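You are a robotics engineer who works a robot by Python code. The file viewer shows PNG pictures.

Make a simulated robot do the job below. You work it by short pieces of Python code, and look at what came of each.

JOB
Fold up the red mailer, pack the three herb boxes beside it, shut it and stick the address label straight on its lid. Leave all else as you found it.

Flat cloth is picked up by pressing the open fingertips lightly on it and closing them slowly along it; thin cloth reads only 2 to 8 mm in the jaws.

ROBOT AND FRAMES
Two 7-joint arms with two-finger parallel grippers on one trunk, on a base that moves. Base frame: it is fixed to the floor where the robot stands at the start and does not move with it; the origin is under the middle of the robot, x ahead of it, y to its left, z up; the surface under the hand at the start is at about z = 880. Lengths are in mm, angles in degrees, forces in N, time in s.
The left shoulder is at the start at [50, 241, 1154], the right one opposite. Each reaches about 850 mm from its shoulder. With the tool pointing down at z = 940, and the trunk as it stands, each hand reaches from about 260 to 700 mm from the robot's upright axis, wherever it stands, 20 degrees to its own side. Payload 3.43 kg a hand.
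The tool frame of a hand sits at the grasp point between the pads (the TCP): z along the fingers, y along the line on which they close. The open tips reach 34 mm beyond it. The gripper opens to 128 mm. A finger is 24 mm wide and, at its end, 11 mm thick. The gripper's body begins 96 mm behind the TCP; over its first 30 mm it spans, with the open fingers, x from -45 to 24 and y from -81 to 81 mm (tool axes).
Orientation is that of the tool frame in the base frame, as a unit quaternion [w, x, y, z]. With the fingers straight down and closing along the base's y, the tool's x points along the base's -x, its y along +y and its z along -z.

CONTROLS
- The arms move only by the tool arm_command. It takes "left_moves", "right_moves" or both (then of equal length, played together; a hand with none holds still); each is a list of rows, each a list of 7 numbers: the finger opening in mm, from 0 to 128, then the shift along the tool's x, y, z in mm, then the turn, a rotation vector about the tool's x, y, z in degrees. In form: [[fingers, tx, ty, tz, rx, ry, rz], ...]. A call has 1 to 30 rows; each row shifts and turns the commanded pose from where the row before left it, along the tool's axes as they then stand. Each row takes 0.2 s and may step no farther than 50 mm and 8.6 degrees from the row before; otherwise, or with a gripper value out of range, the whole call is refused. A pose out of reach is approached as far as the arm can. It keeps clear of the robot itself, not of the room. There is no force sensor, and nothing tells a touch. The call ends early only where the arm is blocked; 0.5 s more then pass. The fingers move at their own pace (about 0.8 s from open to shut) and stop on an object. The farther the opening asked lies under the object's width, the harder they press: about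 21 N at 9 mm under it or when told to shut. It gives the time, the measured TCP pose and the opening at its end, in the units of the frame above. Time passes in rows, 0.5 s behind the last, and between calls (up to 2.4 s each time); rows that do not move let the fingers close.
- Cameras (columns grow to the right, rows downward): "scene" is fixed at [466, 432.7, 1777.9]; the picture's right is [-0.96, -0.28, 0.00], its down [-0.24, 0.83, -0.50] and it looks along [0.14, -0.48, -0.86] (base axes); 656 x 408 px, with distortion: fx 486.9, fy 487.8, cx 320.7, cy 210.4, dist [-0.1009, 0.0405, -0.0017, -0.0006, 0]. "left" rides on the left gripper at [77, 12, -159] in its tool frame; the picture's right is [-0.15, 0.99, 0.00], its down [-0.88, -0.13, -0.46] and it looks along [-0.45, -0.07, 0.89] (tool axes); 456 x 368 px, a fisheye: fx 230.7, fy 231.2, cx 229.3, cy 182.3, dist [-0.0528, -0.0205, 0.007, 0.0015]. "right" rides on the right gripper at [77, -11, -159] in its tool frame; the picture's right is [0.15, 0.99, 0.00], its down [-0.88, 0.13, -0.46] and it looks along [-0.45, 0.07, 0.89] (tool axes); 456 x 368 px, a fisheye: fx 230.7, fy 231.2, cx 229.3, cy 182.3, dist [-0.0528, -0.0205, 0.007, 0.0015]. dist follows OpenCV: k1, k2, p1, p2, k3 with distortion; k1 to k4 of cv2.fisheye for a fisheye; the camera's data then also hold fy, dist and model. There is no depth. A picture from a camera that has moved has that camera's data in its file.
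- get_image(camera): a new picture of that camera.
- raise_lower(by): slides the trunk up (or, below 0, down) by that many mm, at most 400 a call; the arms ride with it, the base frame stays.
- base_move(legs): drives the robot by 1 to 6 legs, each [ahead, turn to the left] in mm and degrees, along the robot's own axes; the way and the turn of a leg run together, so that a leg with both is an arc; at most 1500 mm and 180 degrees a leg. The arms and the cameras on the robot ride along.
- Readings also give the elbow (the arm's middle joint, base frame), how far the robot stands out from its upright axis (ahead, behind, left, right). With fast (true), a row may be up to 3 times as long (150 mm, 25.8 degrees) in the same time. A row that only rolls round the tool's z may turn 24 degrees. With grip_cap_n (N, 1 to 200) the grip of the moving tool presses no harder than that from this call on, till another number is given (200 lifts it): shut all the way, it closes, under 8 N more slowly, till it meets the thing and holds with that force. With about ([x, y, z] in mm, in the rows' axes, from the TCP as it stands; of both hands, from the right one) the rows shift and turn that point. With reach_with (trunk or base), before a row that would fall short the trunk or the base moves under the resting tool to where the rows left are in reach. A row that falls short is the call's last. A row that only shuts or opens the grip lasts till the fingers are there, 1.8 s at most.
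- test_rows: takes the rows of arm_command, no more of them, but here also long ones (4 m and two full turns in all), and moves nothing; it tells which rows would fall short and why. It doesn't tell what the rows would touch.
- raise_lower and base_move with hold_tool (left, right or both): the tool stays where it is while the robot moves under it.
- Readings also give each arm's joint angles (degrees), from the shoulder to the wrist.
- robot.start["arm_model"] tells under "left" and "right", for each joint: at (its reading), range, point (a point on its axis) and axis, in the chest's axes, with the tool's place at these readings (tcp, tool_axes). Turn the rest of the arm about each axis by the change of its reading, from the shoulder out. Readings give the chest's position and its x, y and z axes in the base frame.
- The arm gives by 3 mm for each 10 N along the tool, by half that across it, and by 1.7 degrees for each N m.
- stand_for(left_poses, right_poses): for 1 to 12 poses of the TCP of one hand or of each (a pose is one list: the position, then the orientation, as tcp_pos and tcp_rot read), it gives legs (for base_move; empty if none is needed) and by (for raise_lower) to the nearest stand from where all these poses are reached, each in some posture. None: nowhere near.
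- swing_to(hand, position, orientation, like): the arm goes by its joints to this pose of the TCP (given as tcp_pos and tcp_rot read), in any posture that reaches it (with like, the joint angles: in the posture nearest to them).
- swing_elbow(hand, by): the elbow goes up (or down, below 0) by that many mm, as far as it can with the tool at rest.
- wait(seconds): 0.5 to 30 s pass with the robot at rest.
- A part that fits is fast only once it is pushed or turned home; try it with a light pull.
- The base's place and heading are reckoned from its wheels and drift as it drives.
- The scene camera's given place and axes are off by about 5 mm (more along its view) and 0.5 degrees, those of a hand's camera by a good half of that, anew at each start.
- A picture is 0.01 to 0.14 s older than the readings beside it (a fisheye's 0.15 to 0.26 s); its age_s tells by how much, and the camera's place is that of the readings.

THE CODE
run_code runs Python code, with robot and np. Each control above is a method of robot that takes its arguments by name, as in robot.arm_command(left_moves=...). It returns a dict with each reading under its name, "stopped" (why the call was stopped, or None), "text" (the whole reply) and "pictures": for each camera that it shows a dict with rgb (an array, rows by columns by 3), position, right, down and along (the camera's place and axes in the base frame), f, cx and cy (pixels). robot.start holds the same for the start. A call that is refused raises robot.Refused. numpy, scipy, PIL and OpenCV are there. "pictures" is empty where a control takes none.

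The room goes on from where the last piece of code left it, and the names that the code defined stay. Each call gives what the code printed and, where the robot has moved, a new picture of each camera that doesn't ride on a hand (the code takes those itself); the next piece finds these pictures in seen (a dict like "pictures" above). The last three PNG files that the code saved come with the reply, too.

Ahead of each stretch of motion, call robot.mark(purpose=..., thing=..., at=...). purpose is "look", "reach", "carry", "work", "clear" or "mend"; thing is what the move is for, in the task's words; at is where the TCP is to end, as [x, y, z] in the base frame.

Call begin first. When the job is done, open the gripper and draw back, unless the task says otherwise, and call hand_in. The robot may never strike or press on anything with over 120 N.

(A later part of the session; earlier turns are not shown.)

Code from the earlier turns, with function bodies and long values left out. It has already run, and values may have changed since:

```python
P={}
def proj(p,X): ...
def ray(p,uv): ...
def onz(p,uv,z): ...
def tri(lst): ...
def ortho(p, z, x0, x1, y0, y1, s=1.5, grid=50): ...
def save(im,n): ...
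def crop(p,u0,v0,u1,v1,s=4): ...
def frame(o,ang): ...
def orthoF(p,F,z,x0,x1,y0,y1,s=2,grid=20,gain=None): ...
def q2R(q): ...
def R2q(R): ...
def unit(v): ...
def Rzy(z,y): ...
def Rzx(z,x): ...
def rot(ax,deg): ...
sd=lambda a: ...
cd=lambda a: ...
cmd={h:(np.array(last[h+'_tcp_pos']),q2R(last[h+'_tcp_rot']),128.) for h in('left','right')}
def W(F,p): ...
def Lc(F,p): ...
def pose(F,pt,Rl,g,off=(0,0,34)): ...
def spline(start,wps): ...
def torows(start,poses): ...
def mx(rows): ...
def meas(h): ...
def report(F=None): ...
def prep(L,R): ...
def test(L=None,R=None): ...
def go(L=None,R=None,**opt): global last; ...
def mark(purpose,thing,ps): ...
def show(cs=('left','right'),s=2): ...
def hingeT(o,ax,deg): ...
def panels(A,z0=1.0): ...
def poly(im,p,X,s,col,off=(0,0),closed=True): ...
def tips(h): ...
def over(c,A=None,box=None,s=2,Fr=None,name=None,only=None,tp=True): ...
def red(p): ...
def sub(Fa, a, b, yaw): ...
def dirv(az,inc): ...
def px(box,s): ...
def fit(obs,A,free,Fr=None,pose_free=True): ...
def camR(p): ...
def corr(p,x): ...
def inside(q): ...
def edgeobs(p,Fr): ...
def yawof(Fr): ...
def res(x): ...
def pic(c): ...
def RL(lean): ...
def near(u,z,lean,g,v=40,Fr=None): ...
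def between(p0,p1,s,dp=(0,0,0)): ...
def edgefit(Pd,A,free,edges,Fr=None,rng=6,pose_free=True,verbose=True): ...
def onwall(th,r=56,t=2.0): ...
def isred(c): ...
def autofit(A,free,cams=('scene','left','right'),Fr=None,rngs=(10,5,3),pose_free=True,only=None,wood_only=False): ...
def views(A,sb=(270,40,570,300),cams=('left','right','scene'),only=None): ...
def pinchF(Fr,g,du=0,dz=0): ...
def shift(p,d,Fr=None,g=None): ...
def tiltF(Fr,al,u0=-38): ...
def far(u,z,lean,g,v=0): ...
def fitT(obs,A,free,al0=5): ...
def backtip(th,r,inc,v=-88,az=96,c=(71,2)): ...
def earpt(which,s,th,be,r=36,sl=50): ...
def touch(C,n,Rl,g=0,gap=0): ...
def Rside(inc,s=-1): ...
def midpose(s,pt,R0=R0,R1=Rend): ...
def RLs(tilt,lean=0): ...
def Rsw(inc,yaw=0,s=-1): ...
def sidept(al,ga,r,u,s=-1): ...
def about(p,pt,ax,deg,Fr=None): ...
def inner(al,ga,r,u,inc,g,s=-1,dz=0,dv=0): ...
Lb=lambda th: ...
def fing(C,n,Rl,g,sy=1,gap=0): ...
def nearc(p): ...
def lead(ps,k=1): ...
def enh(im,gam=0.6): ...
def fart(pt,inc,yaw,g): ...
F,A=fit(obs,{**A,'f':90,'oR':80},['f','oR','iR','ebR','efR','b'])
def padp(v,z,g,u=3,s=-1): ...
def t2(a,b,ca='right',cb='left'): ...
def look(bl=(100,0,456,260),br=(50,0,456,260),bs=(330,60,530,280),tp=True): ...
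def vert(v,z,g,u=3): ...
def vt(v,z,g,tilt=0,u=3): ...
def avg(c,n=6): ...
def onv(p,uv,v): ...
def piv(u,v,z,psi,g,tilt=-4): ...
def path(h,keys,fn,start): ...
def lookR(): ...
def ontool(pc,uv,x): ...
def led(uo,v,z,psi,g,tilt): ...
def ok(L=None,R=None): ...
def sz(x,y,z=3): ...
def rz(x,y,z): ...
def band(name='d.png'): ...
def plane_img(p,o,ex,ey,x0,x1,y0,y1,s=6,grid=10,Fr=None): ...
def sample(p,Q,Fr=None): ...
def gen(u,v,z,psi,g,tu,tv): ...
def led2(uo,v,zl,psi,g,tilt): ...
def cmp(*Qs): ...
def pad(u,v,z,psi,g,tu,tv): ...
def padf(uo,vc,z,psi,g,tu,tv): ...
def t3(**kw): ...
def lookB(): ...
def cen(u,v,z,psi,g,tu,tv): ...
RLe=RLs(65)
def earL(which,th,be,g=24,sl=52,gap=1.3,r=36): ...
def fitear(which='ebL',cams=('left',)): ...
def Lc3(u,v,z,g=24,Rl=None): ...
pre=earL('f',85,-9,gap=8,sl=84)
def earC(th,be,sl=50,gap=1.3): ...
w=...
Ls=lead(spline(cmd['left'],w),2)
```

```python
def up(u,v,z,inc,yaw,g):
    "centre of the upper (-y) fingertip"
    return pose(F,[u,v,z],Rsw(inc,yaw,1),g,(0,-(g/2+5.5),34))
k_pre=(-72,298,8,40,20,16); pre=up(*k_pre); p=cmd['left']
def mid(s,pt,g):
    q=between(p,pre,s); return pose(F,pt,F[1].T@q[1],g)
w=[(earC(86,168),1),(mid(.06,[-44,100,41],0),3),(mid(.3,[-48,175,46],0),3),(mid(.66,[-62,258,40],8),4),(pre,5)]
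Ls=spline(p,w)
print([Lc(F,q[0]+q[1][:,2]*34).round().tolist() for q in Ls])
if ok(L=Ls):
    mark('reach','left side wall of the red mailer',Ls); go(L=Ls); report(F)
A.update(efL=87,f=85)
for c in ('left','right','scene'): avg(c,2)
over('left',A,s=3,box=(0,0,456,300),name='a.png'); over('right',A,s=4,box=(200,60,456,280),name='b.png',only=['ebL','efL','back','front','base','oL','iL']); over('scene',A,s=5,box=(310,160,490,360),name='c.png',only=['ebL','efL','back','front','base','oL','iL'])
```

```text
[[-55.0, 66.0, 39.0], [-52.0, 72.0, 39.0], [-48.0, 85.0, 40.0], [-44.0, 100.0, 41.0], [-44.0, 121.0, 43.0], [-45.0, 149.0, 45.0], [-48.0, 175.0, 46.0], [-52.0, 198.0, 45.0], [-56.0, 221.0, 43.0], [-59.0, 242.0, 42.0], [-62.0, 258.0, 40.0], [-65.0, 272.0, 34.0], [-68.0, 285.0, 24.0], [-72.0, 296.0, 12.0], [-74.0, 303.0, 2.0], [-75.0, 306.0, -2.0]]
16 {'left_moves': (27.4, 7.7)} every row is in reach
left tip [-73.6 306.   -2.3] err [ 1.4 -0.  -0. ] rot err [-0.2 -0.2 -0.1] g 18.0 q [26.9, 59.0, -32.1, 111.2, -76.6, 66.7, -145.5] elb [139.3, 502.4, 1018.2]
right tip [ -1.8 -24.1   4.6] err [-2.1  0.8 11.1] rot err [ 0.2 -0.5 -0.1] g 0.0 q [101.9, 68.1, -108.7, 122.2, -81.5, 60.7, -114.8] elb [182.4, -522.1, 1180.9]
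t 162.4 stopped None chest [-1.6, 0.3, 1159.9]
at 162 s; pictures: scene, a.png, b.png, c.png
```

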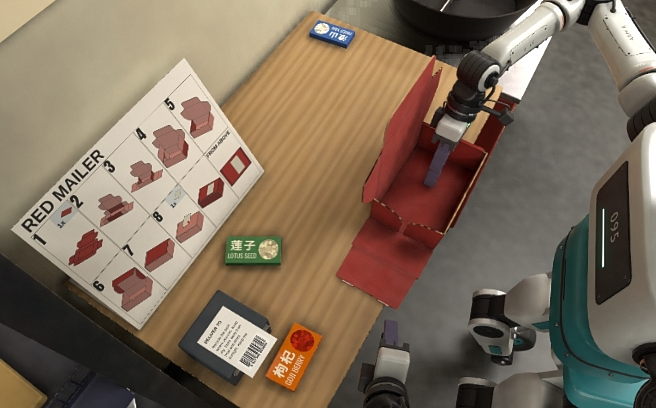

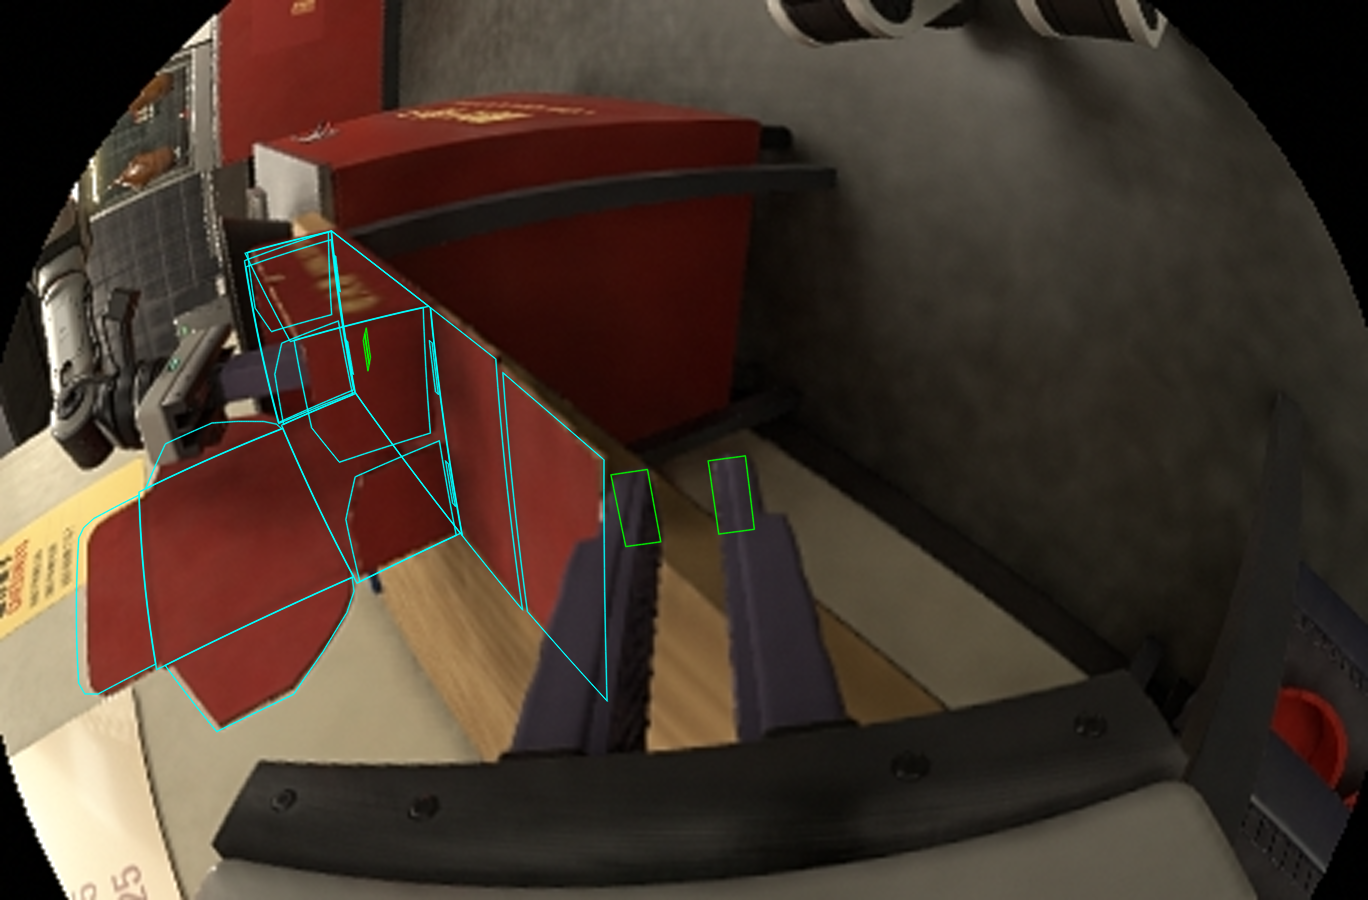

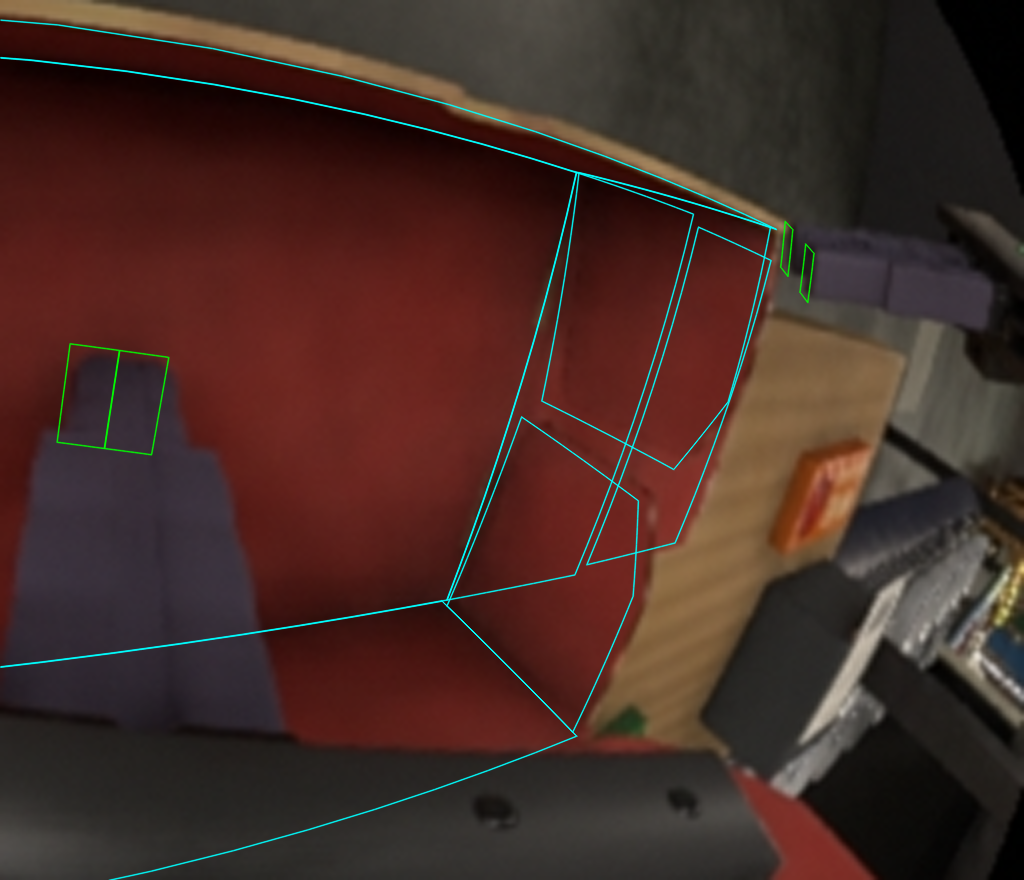

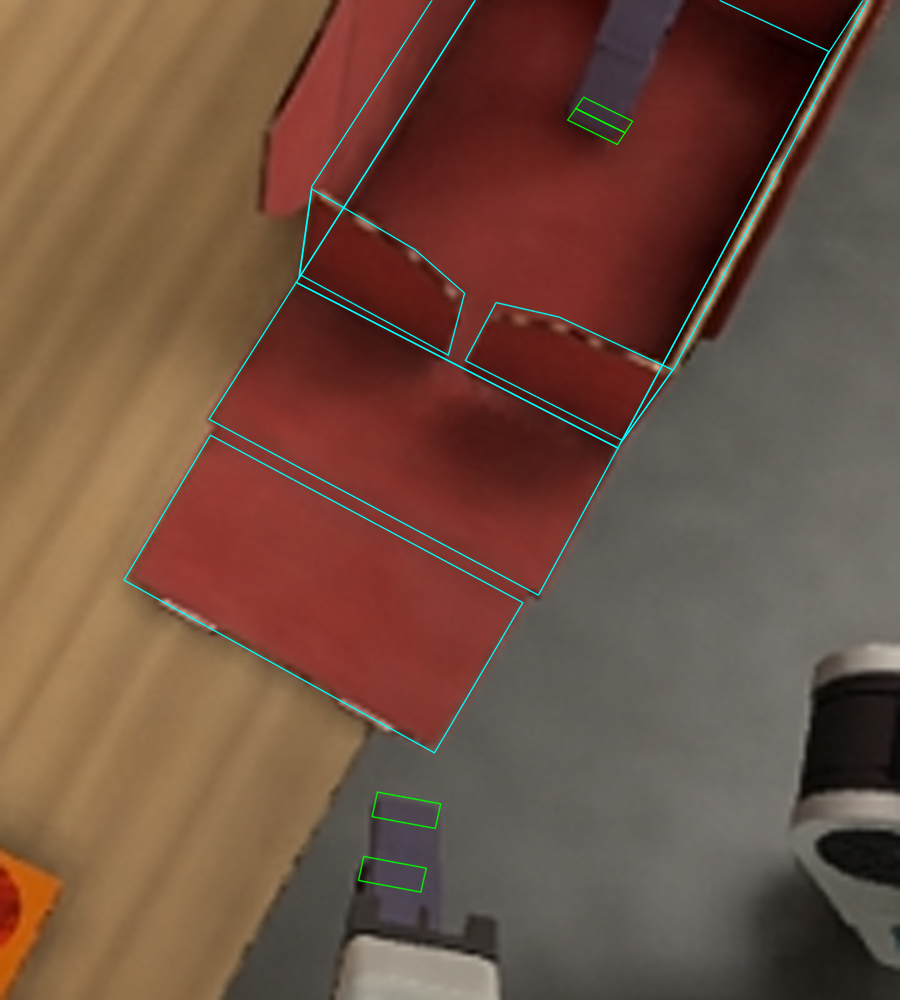

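```python
print('edge',Lc(F,onz(P['scene'],(310+372/5-.5,160+727/5-.5),880)),Lc(F,onz(P['scene'],(310+225/5-.5,160+990/5-.5),880)),Lc(F,onz(P['right'],(200+775/4-.5,60+313/4-.5),880)))
def lo2up(u,w,z,inc,g):
    "lower pad edge at (w,z) -> parameters of up()"
    return (u,114.5+w-(g+5.5)*sd(inc),z+(g+5.5)*cd(inc),inc,0,g)
KL=[((-62,258,-27,40,20,20),4),((-60,250,20,38,18,24),3),((-56,229,76,35,13,36),3),((-48,180,112,32,7,52),3),((-38,122,122,32,2,62),3),
    (lo2up(-28,12,52,37,62),3),(lo2up(-24,4,50,56,58),4),(lo2up(-20,2,45,75,48),4)]
Ls=path('left',KL,up,k_pre)
for q in Ls:
    g=q[2]; f_=lambda x:Lc(F,q[0]+q[1]@x)
    U_=np.array([f_([x,-g/2-y,34]) for x in(12,-12) for y in(0,11)]); L_=np.array([f_([x,g/2+y,34]) for x in(12,-12) for y in(0,11)])
    body=np.array([f_([x,y,z]) for x in(24,-45) for y in(80,-80) for z in(-96,-160)]); bl=body[body[:,2]<5]
    print(round(g),'U',U_.mean(0).round(),'umax',U_[:,0].max().round(),'Lo',L_.mean(0).round(),'umax',L_[:,0].max().round(),'body low umax',bl[:,0].max().round() if len(bl) else None)
Ls=lead(Ls); ok(L=Ls)
```

```text
edge [[-43.5 271.8   0. ]] [[-44.5 388.7   0. ]] [[-46.5 291.5   0. ]]
16 U [-71. 293.   3.] umax -58.0 Lo [-77. 309. -18.] umax -64.0 body low umax None
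17 U [-68. 280. -10.] umax -55.0 Lo [-74. 297. -31.] umax -61.0 body low umax -80.0
19 U [-64. 267. -22.] umax -52.0 Lo [-71. 285. -44.] umax -58.0 body low umax -77.0
20 U [-62. 258. -27.] umax -50.0 Lo [-69. 277. -51.] umax -56.0 body low umax -75.0
21 U [-61. 255. -19.] umax -49.0 Lo [-68. 274. -43.] umax -56.0 body low umax -73.0
22 U [-61. 253.   0.] umax -48.0 Lo [-67. 273. -26.] umax -55.0 body low umax None
24 U [-60. 250.  20.] umax -48.0 Lo [-67. 270.  -8.] umax -54.0 body low umax None
27 U [-59. 245.  39.] umax -47.0 Lo [-66. 267.   9.] umax -53.0 body low umax None
31 U [-58. 238.  59.] umax -45.0 Lo [-64. 262.  25.] umax -52.0 body low umax None
36 U [-56. 229.  76.] umax -44.0 Lo [-62. 255.  37.] umax -50.0 body low umax None
41 U [-54. 216.  91.] umax -41.0 Lo [-59. 244.  47.] umax -47.0 body low umax None
47 U [-51. 198. 104.] umax -39.0 Lo [-56. 229.  55.] umax -44.0 body low umax None
52 U [-48. 180. 112.] umax -36.0 Lo [-52. 213.  59.] umax -40.0 body low umax None
56 U [-45. 160. 117.] umax -33.0 Lo [-48. 196.  60.] umax -36.0 body low umax None
60 U [-41. 140. 121.] umax -29.0 Lo [-44. 177.  60.] umax -31.0 body low umax None
62 U [-38. 122. 122.] umax -26.0 Lo [-39. 161.  60.] umax -27.0 body low umax None
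62 U [-34. 108. 119.] umax -22.0 Lo [-35. 147.  58.] umax -23.0 body low umax None
62 U [-31.  95. 112.] umax -19.0 Lo [-31. 137.  52.] umax -19.0 body low umax None
62 U [-28.  86. 106.] umax -16.0 Lo [-28. 130.  48.] umax -16.0 body low umax None
62 U [-27.  79. 101.] umax -15.0 Lo [-27. 126.  46.] umax -15.0 body low umax None
61 U [-26.  73.  96.] umax -14.0 Lo [-26. 124.  46.] umax -14.0 body low umax None
59 U [-25.  68.  91.] umax -13.0 Lo [-25. 122.  46.] umax -13.0 body low umax None
58 U [-24.  66.  86.] umax -12.0 Lo [-24. 123.  47.] umax -12.0 body low umax None
56 U [-23.  65.  78.] umax -11.0 Lo [-23. 124.  46.] umax -11.0 body low umax None
52 U [-21.  65.  69.] umax -9.0 Lo [-21. 124.  45.] umax -9.0 body low umax None
49 U [-20.  65.  62.] umax -8.0 Lo [-20. 123.  44.] umax -8.0 body low umax None
48 U [-20.  65.  59.] umax -8.0 Lo [-20. 122.  44.] umax -8.0 body low umax None
27 {'left_moves': (20.2, 6.2)} every row is in reach
at 162 s; pictures: scene
```

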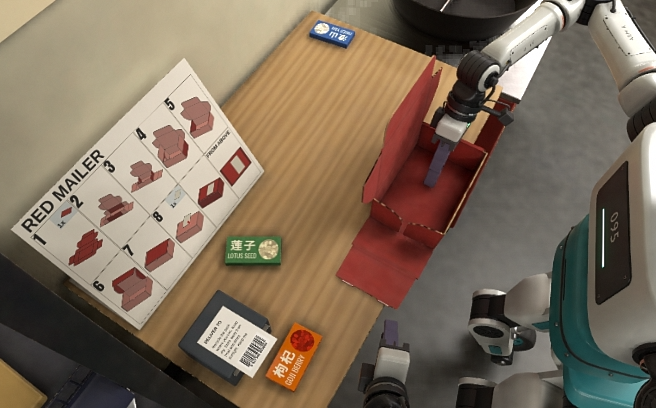

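```python
a1=t3(left=(221/3,725/3),scene=(310+270/5,160+130/5)); a2=t3(left=(294/3,689/3),scene=(310+262/5,160+207/5)); print(a1,a2)
KL[0]=((-64.5,258,-27,40,20,20),4); KL[1]=((-62.5,250,20,38,18,24),3)
Lall=lead(path('left',KL,up,k_pre))
if min(a1[0][0],a2[0][0])>74 and ok(L=Lall):
    Ls=Lall[:19]; mark('work','left side wall of the red mailer',Ls); go(L=Ls); report(F)
A.update(oL=78,iL=69)
def lookL(only=('ebL','efL','oL','iL')):
    for c in ('left','right','scene'): avg(c,2)
    over('left',A,s=3,box=(0,0,456,280),name='a.png',only=only); over('right',A,s=4,box=(200,60,456,280),name='b.png',only=only); over('scene',None,s=5,box=(310,130,490,330),name='c.png')
lookL()
```

```text
(array([ 75.6, 165.5, 185.8]), array([0.3, 0.3])) (array([ 74.8, 166.6, 135.9]), array([0.4, 0.4]))
27 {'left_moves': (20.2, 6.2)} every row is in reach
left tip [-26.9 108.4  77.5] err [1.  0.6 0.8] rot err [-0.  -0.6 -0.2] g 62.2 q [53.9, 25.1, -48.4, 98.7, -82.5, 78.3, -136.0] elb [290.5, 360.3, 999.2]
right tip [ -0.3 -23.6   4.5] err [-0.6  1.3 11. ] rot err [ 0.2 -0.5 -0.1] g 0.0 q [101.9, 68.0, -108.7, 122.1, -81.5, 60.6, -114.8] elb [182.4, -522.1, 1180.9]
t 166.8 stopped None chest [-1.7, 0.6, 1159.9]
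at 167 s; pictures: scene, a.png, b.png, c.png
```

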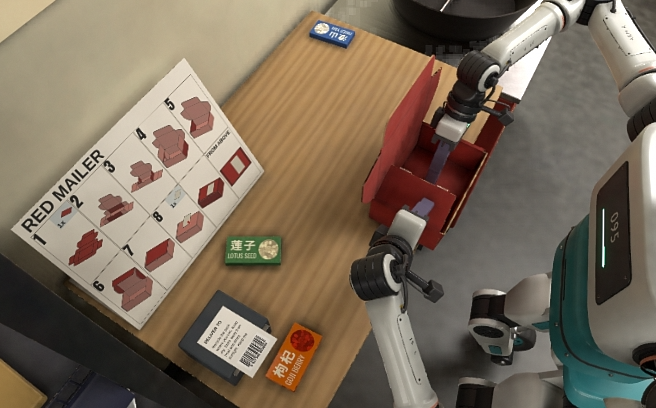

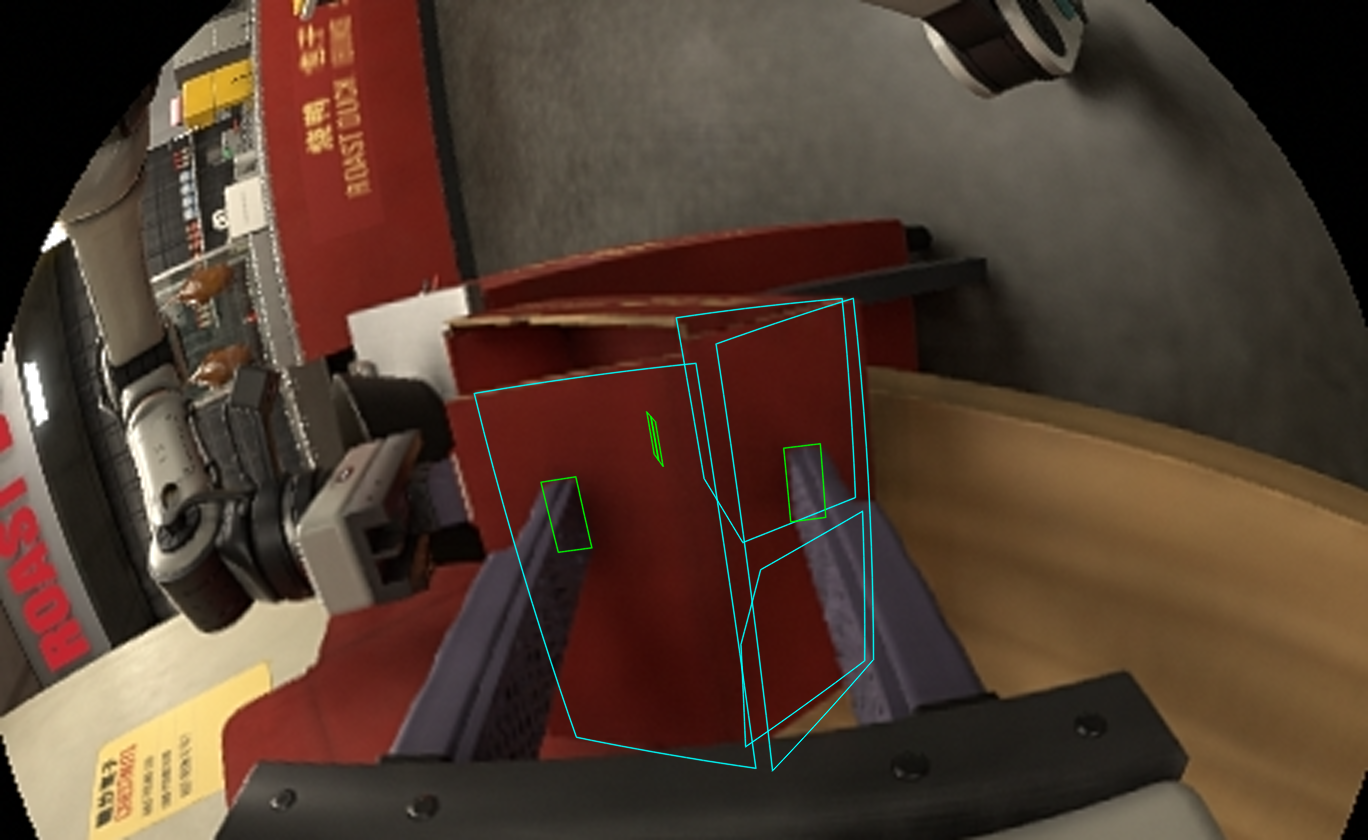

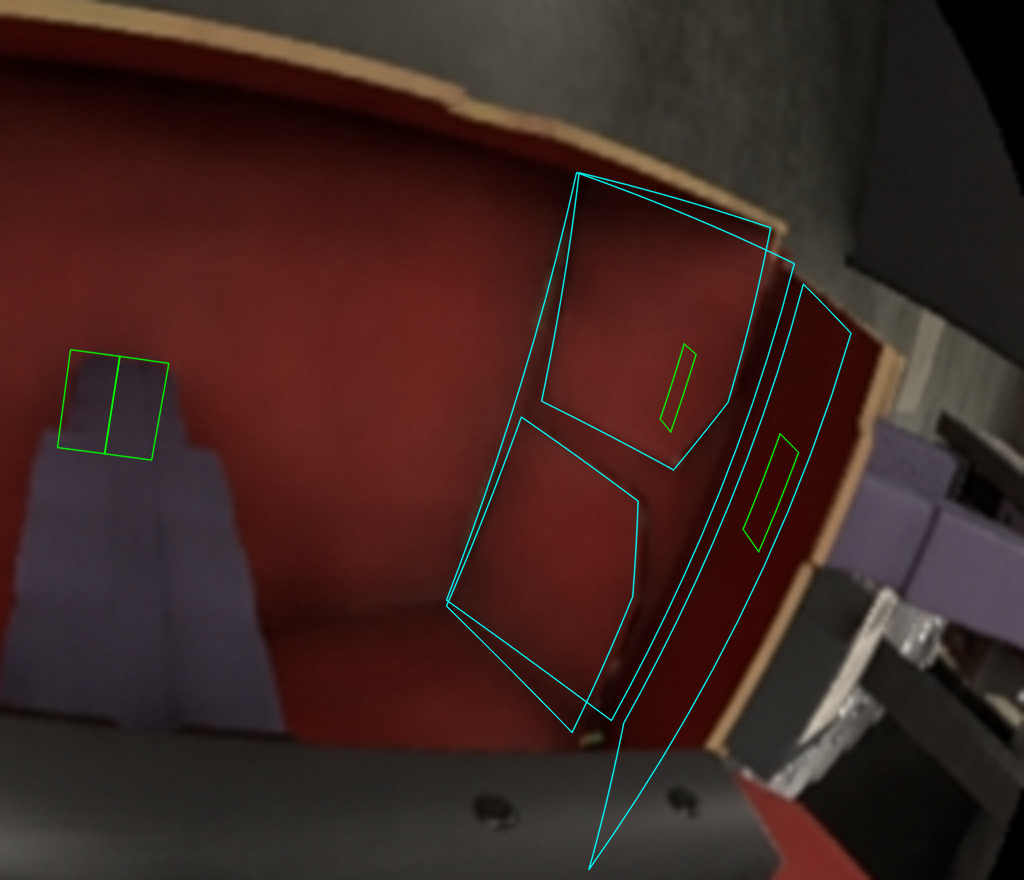

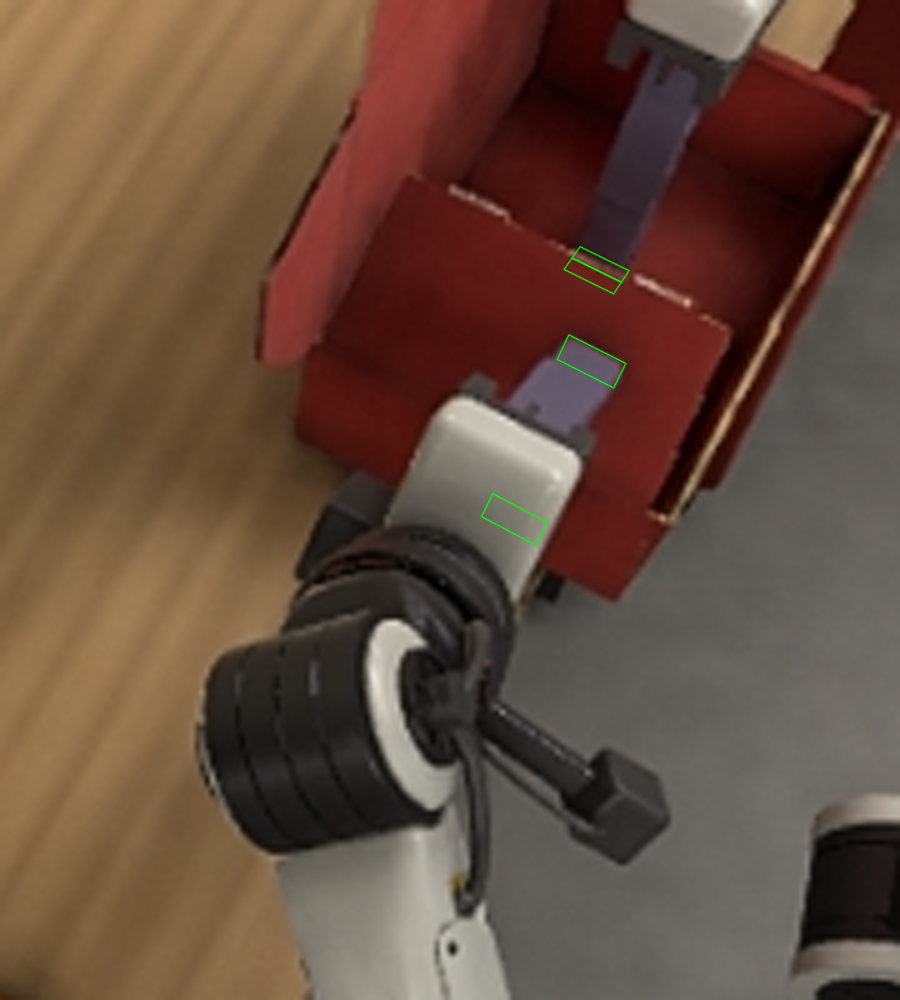

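```python
save(np.vstack([plane_img(P['right'],(0,0,73),(0,1,0),(-1,0,0),-135,135,45,100,s=5)]),'a.png')
save(enh(crop(P['right'],100,40,200,240,5)),'b.png')
save(enh(crop(P['left'],190,85,310,150,10)),'c.png')
print(Lc(F,P['right']['position']),Lc(F,P['left']['position']))
```

```text
[ -79.3 -106.1  179.2] [-107.   269.6  181. ]
at 167 s; pictures: a.png, b.png, c.png
```

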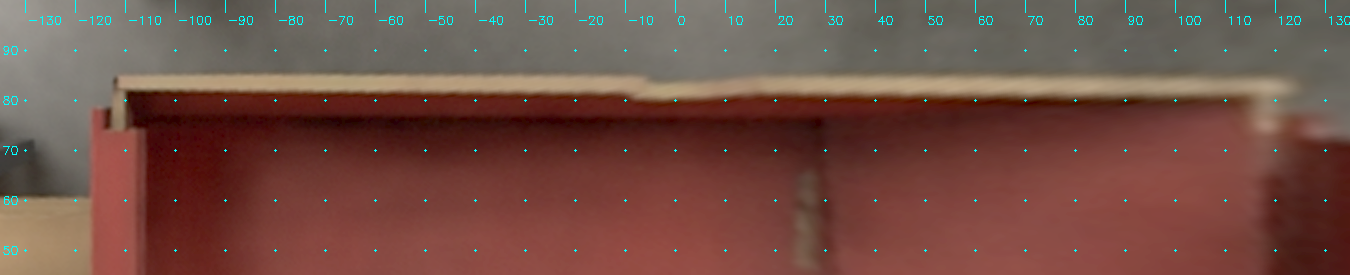

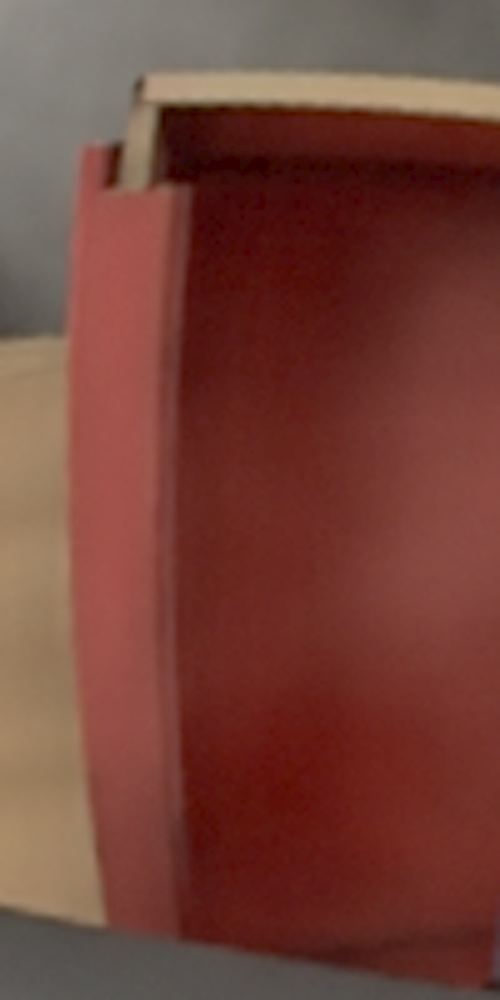

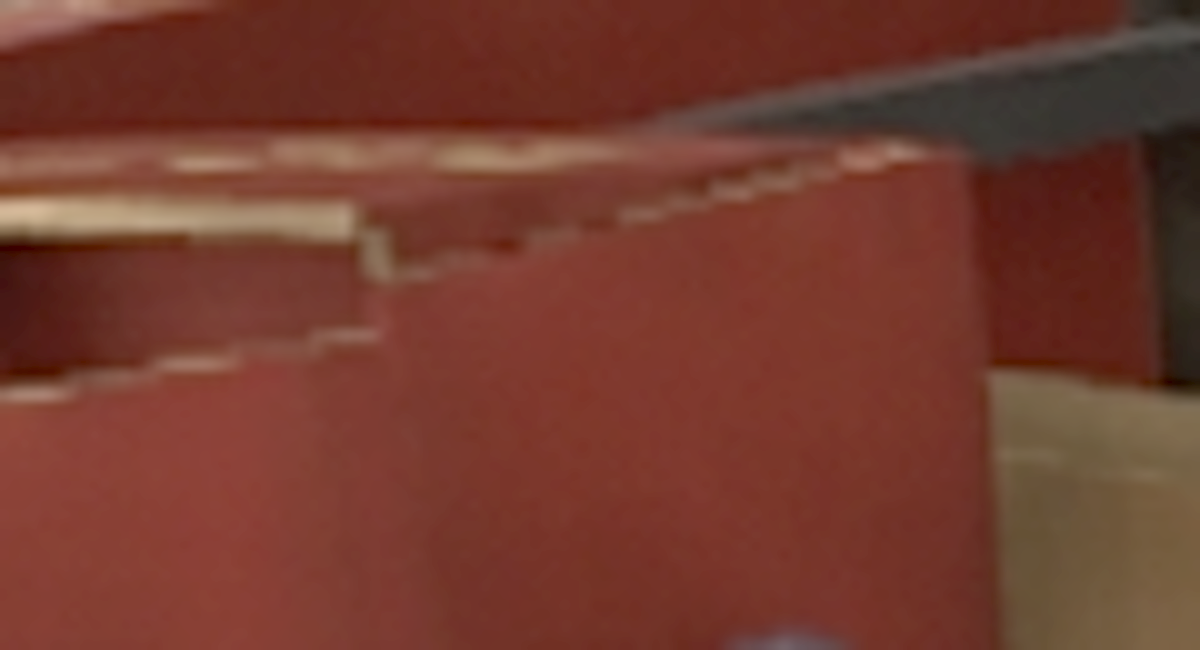

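```python
def lo(u,w,z,inc,g): return pose(F,[u,114.5+w,z],Rsw(inc,0,1),g,(0,g/2,34))
l0=(-28,12,52,37,62); print(lo(*l0)[0]-cmd['left'][0])
l1=(-14,1.5,44,88,30)
Ls=lead(path('left',[((-24,3.5,54,56,48),4),((-19,2,55,75,37),3),(l1,4)],lo,l0))
if ok(L=Ls):
    mark('work','left side wall of the red mailer',Ls); go(L=Ls); report(F)
A.update(oL=90,iL=146); lookL()
```

```text
[-0.  0.  0.]
11 {'left_moves': (6.1, 7.0)} every row is in reach
left tip [-13.6 101.6  47.6] err [0.3 0.6 3.1] rot err [-0.1 -0.2 -0.2] g 31.7 q [84.2, 0.1, -76.3, 82.7, -96.8, 100.8, -113.8] elb [359.4, 222.4, 1131.7]
right tip [ -0.2 -23.6   4.5] err [-0.5  1.  10.9] rot err [ 0.8 -0.5  0. ] g 0.0 q [101.7, 68.4, -108.6, 122.1, -81.2, 60.2, -115.5] elb [181.1, -525.4, 1179.2]
t 169.5 stopped None chest [-1.7, 0.5, 1159.9]
at 169 s; pictures: scene, a.png, b.png, c.png
```

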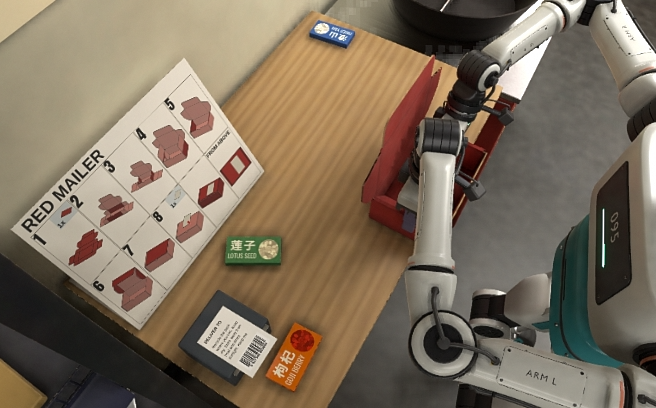

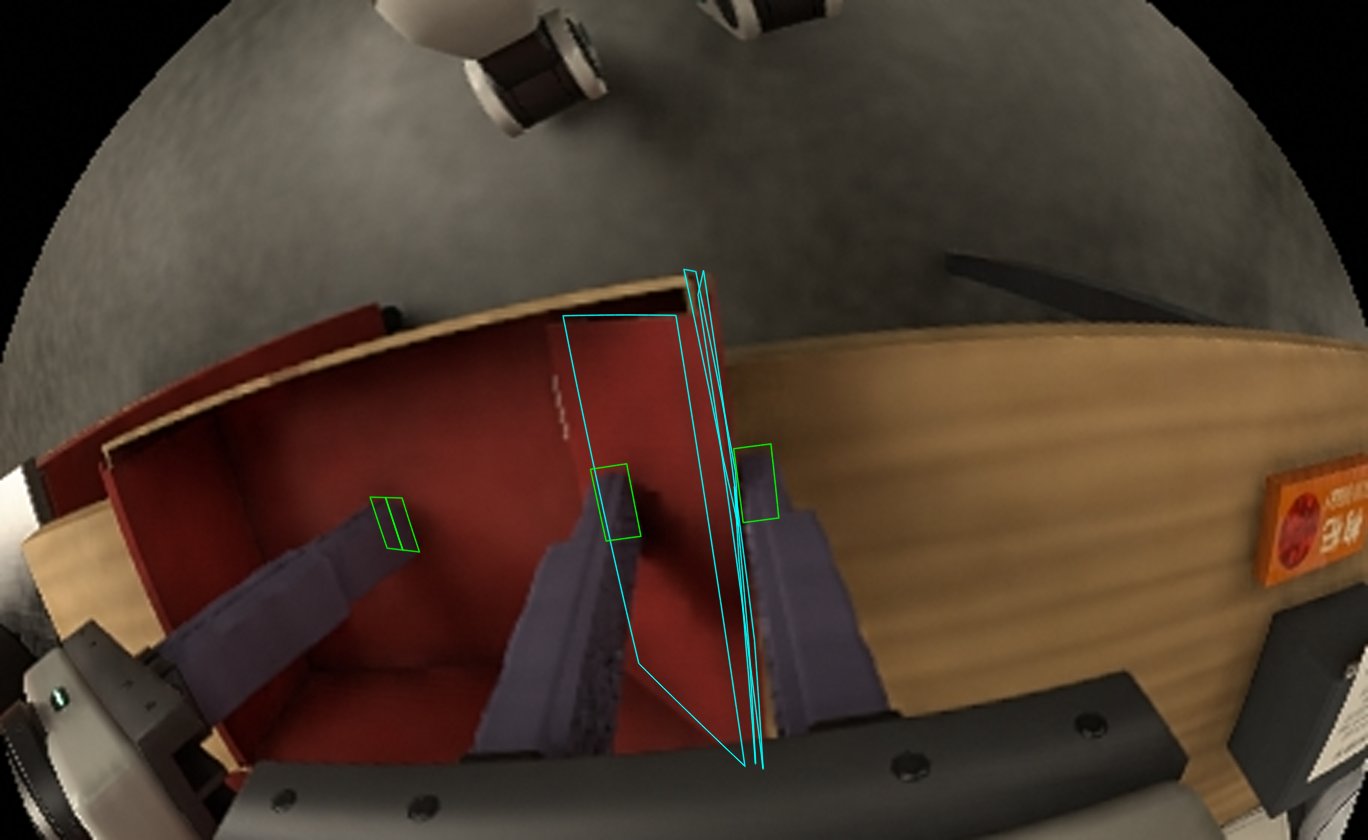

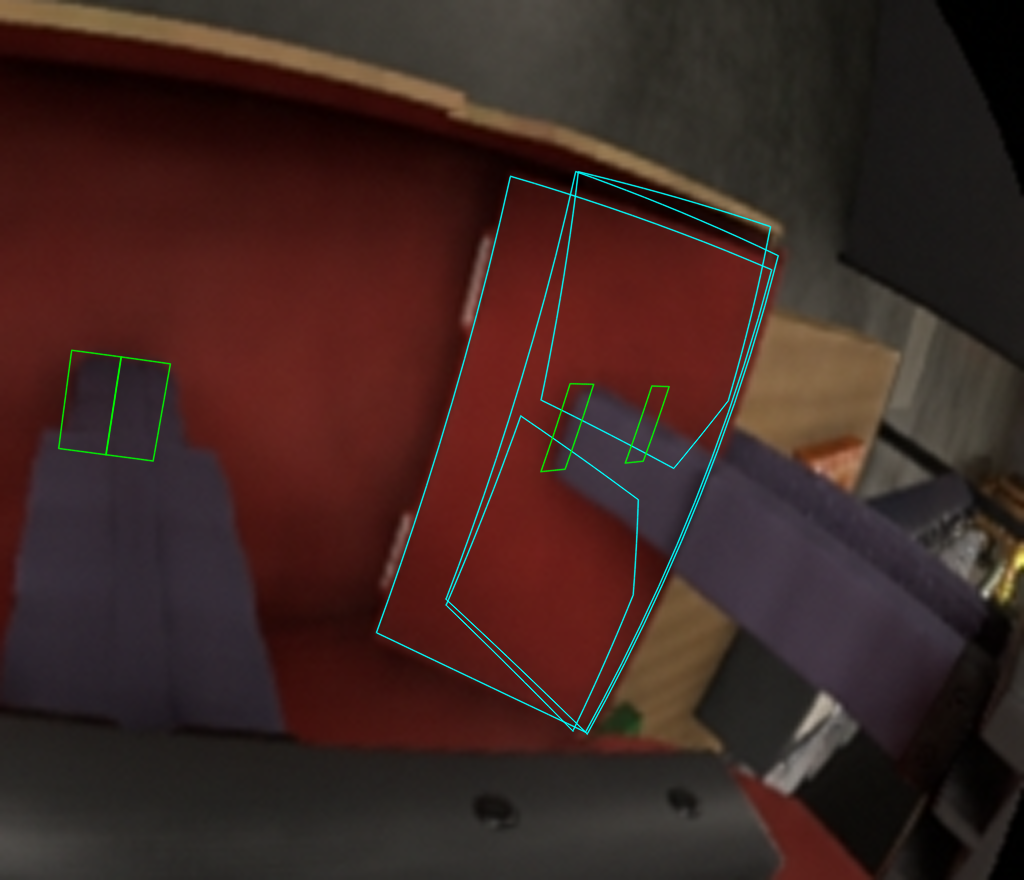

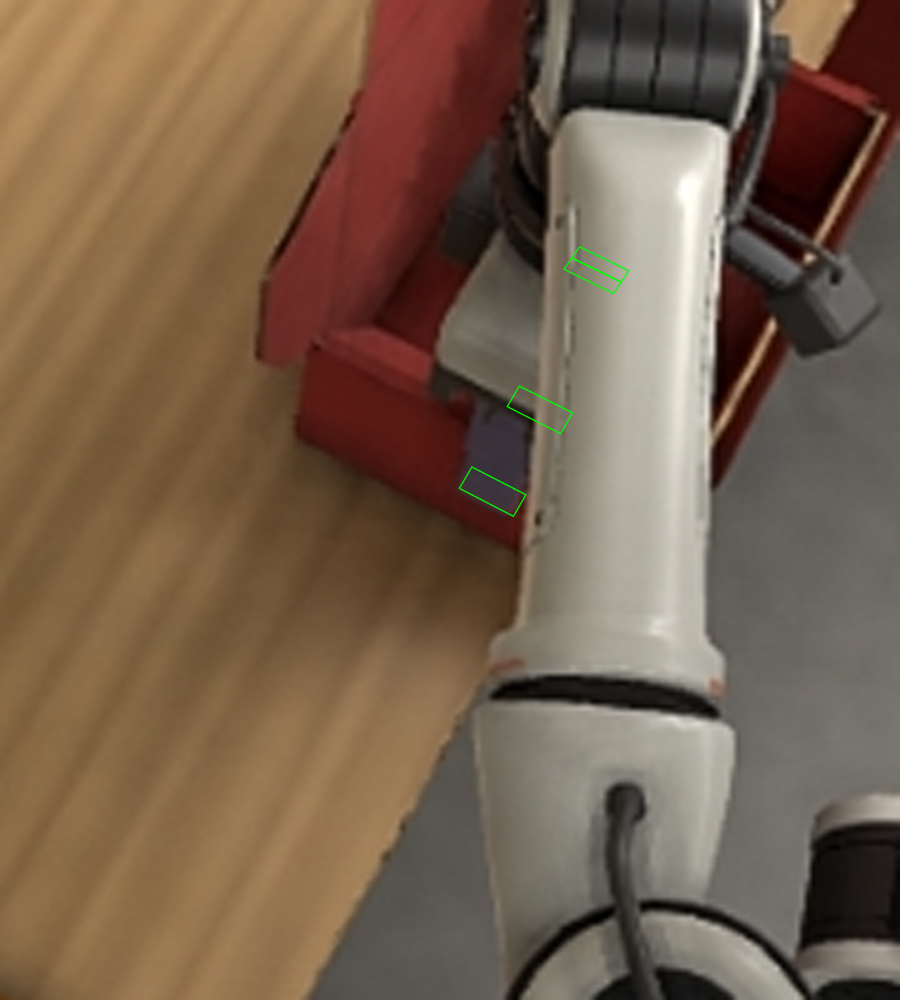

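```python
def loc(u,vc,z,inc,g): return pose(F,[u,vc,z],Rsw(inc,0,1),g)
p=cmd['left']; c0=Lc(F,p[0]+p[1]@[0,0,34]); m0=(*c0,88,30)
m1=(-10,115,5,94,0)
Ls=lead(path('left',[((-12,105.5,29,90,21),3),((-10,112,17,93,11),3),((-10,115,13,94,0),2),(m1,3)],loc,m0))
if ok(L=Ls):
    mark('work','left side wall of the red mailer',Ls); go(L=Ls); report(F)
def lookL2():
    for c in ('left','right','scene'): avg(c,3)
    save(enh(crop(P['right'],300,85,420,255,6)),'a.png'); save(enh(crop(P['left'],170,80,290,260,6)),'b.png')
lookL2()
```

```text
11 {'left_moves': (6.6, 1.1)} every row is in reach
left tip [ -8.6 106.4  22.9] err [ 0.9 -6.9 18. ] rot err [-3.  -0.8 -0.3] g 22.9 q [83.4, -1.0, -79.8, 81.1, -99.2, 99.8, -114.4] elb [355.4, 216.9, 1126.2]
right tip [ -0.1 -23.5   4.9] err [-0.6  1.  11.2] rot err [ 0.9 -0.9 -0. ] g 0.0 q [101.6, 68.4, -108.7, 122.0, -81.4, 60.0, -115.4] elb [180.8, -521.3, 1182.2]
t 172.2 stopped None chest [-3.2, -0.2, 1158.7]
at 172 s; pictures: scene, a.png, b.png
```

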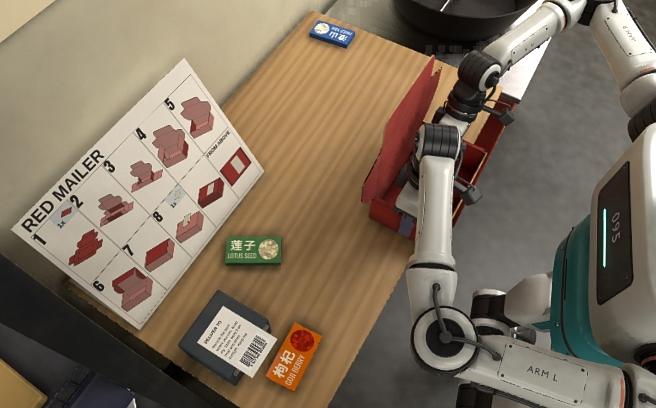

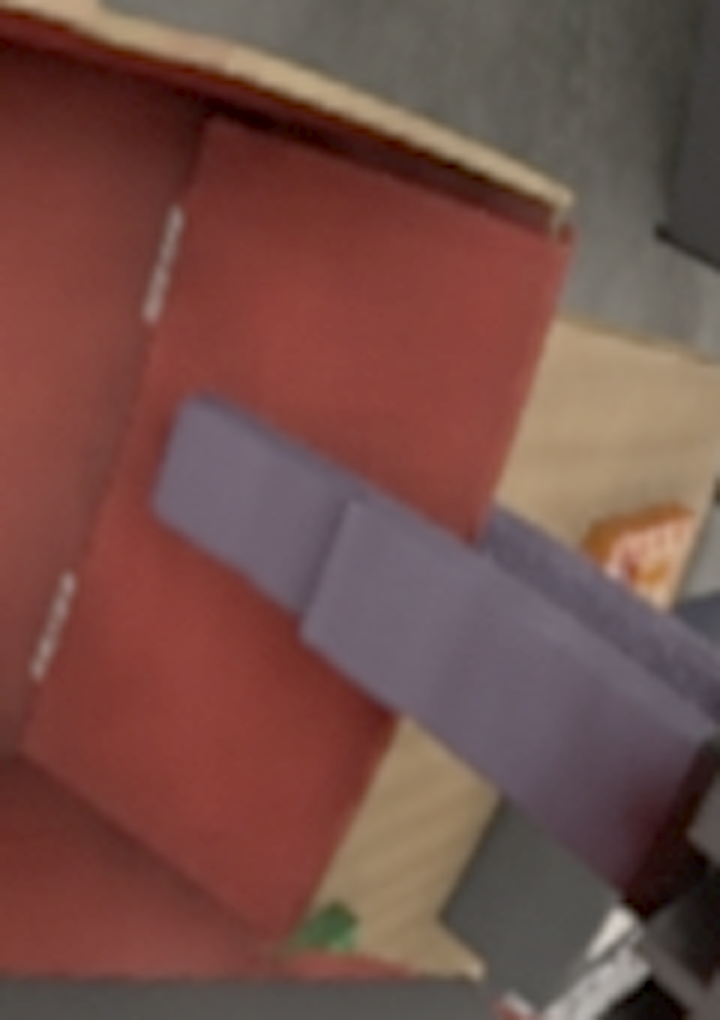

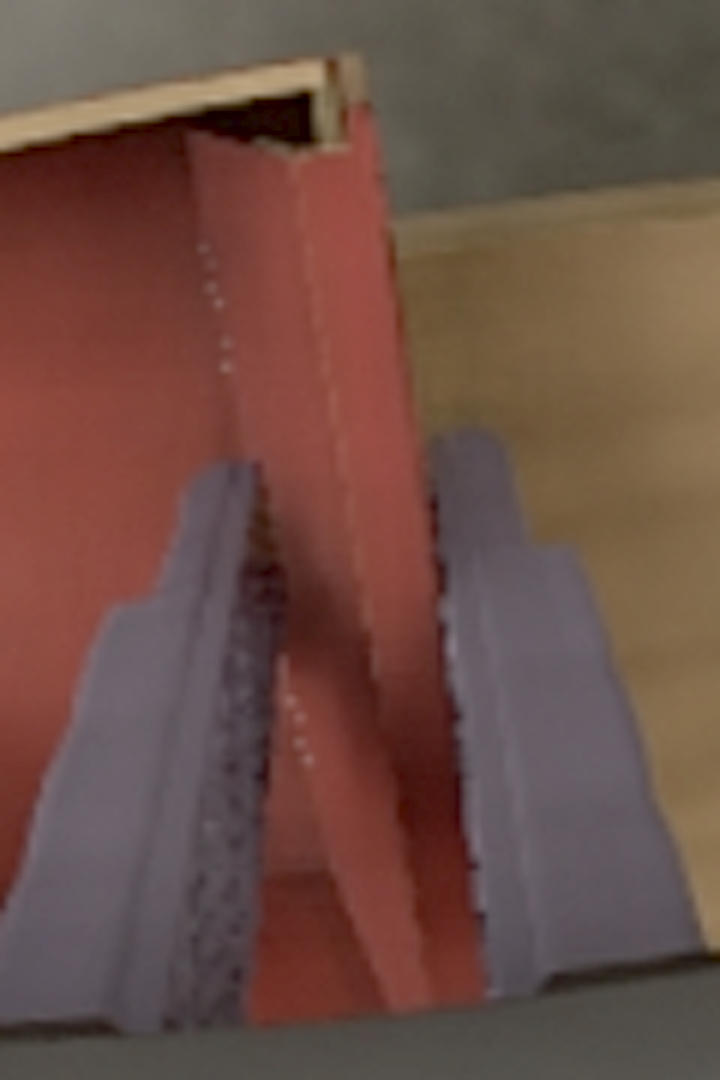

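```python
m2=(-10,114.5,29,93,0)
Ls=path('left',[(m2,5)],loc,m1); Ls=Ls+[Ls[-1]]
if ok(L=Ls):
    mark('work','left side wall of the red mailer',Ls); go(L=Ls); report(F)
lookL2()
```

```text
6 {'left_moves': (7.1, 0.3)} every row is in reach
left tip [ -8.5 113.3  26.9] err [ 1.4 -0.5 -2.1] rot err [-1.2 -0.2 -0.2] g 8.7 q [86.6, -0.3, -82.2, 81.1, -95.4, 98.8, -114.3] elb [361.0, 221.0, 1139.1]
right tip [  0.5 -23.2   5.2] err [ 0.3  1.5 11.6] rot err [ 0.6 -0.3  0.1] g 0.0 q [102.0, 68.5, -108.4, 122.1, -80.8, 60.6, -115.3] elb [181.8, -520.5, 1182.7]
t 173.8 stopped None chest [-2.1, -0.4, 1156.7]
at 174 s; pictures: scene, a.png, b.png
```

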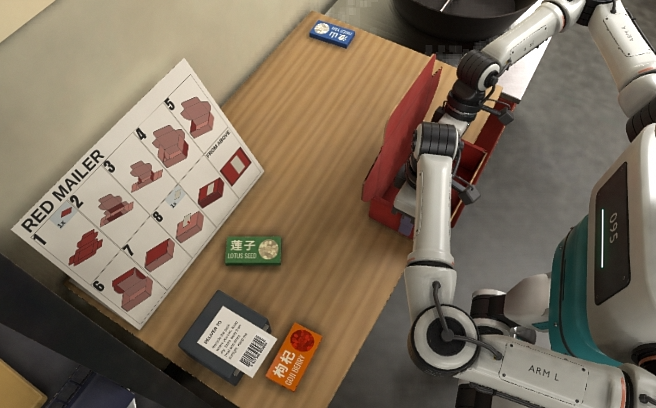

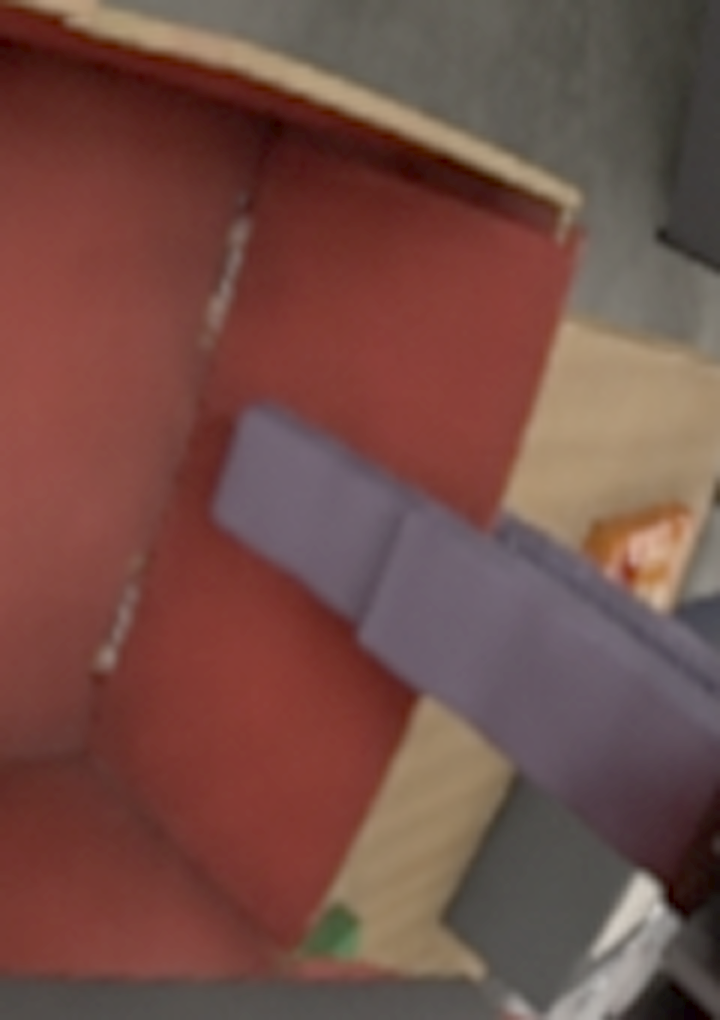

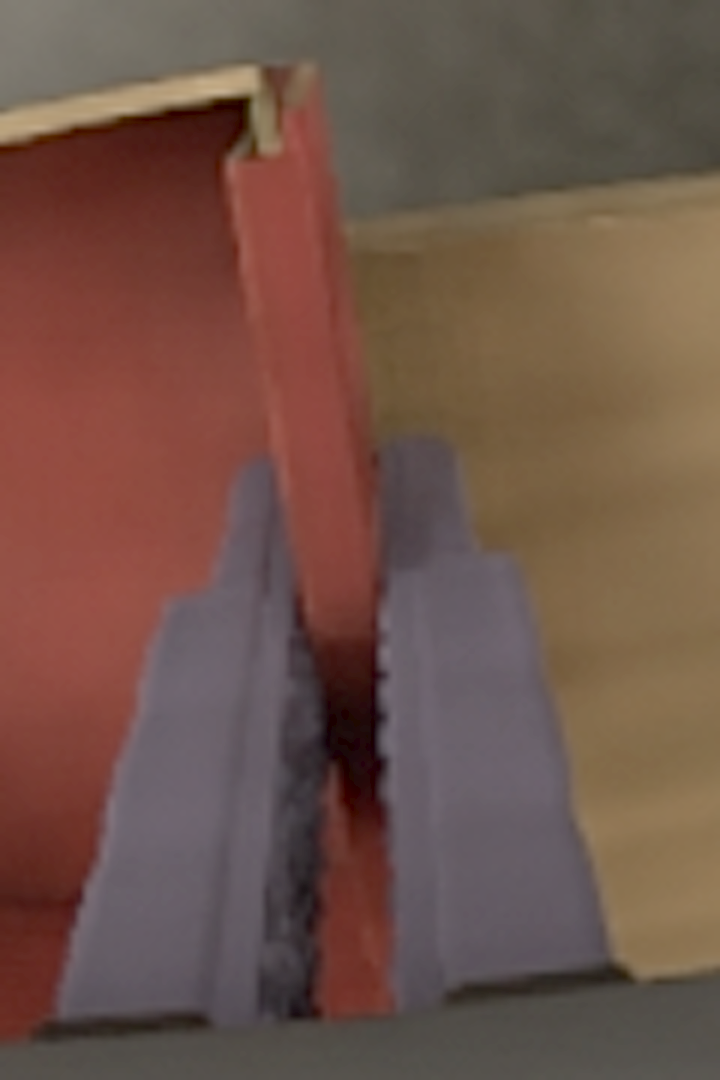

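```python
m3=(-10,115.5,6,93,0)
Ls=path('left',[(m3,6)],loc,m2); Ls=Ls+[Ls[-1]]
if ok(L=Ls):
    mark('work','left side wall of the red mailer',Ls); go(L=Ls); report(F)
lookL2()
```

```text
7 {'left_moves': (5.5, 0.0)} every row is in reach
left tip [ -9.2 112.9  19.1] err [ 0.4 -1.6 13.1] rot err [-1.8 -0.6 -0.3] g 9.4 q [85.6, 0.4, -82.9, 81.8, -96.5, 97.3, -114.4] elb [361.3, 223.6, 1135.9]
right tip [ -0.1 -22.5   4.9] err [-0.6  2.1 11.2] rot err [ 0.8 -0.8 -0. ] g 0.0 q [101.8, 68.4, -108.5, 122.1, -81.2, 60.3, -115.4] elb [182.9, -521.4, 1177.5]
t 175.4 stopped None chest [-2.5, 0.1, 1156.4]
at 175 s; pictures: scene, a.png, b.png
```

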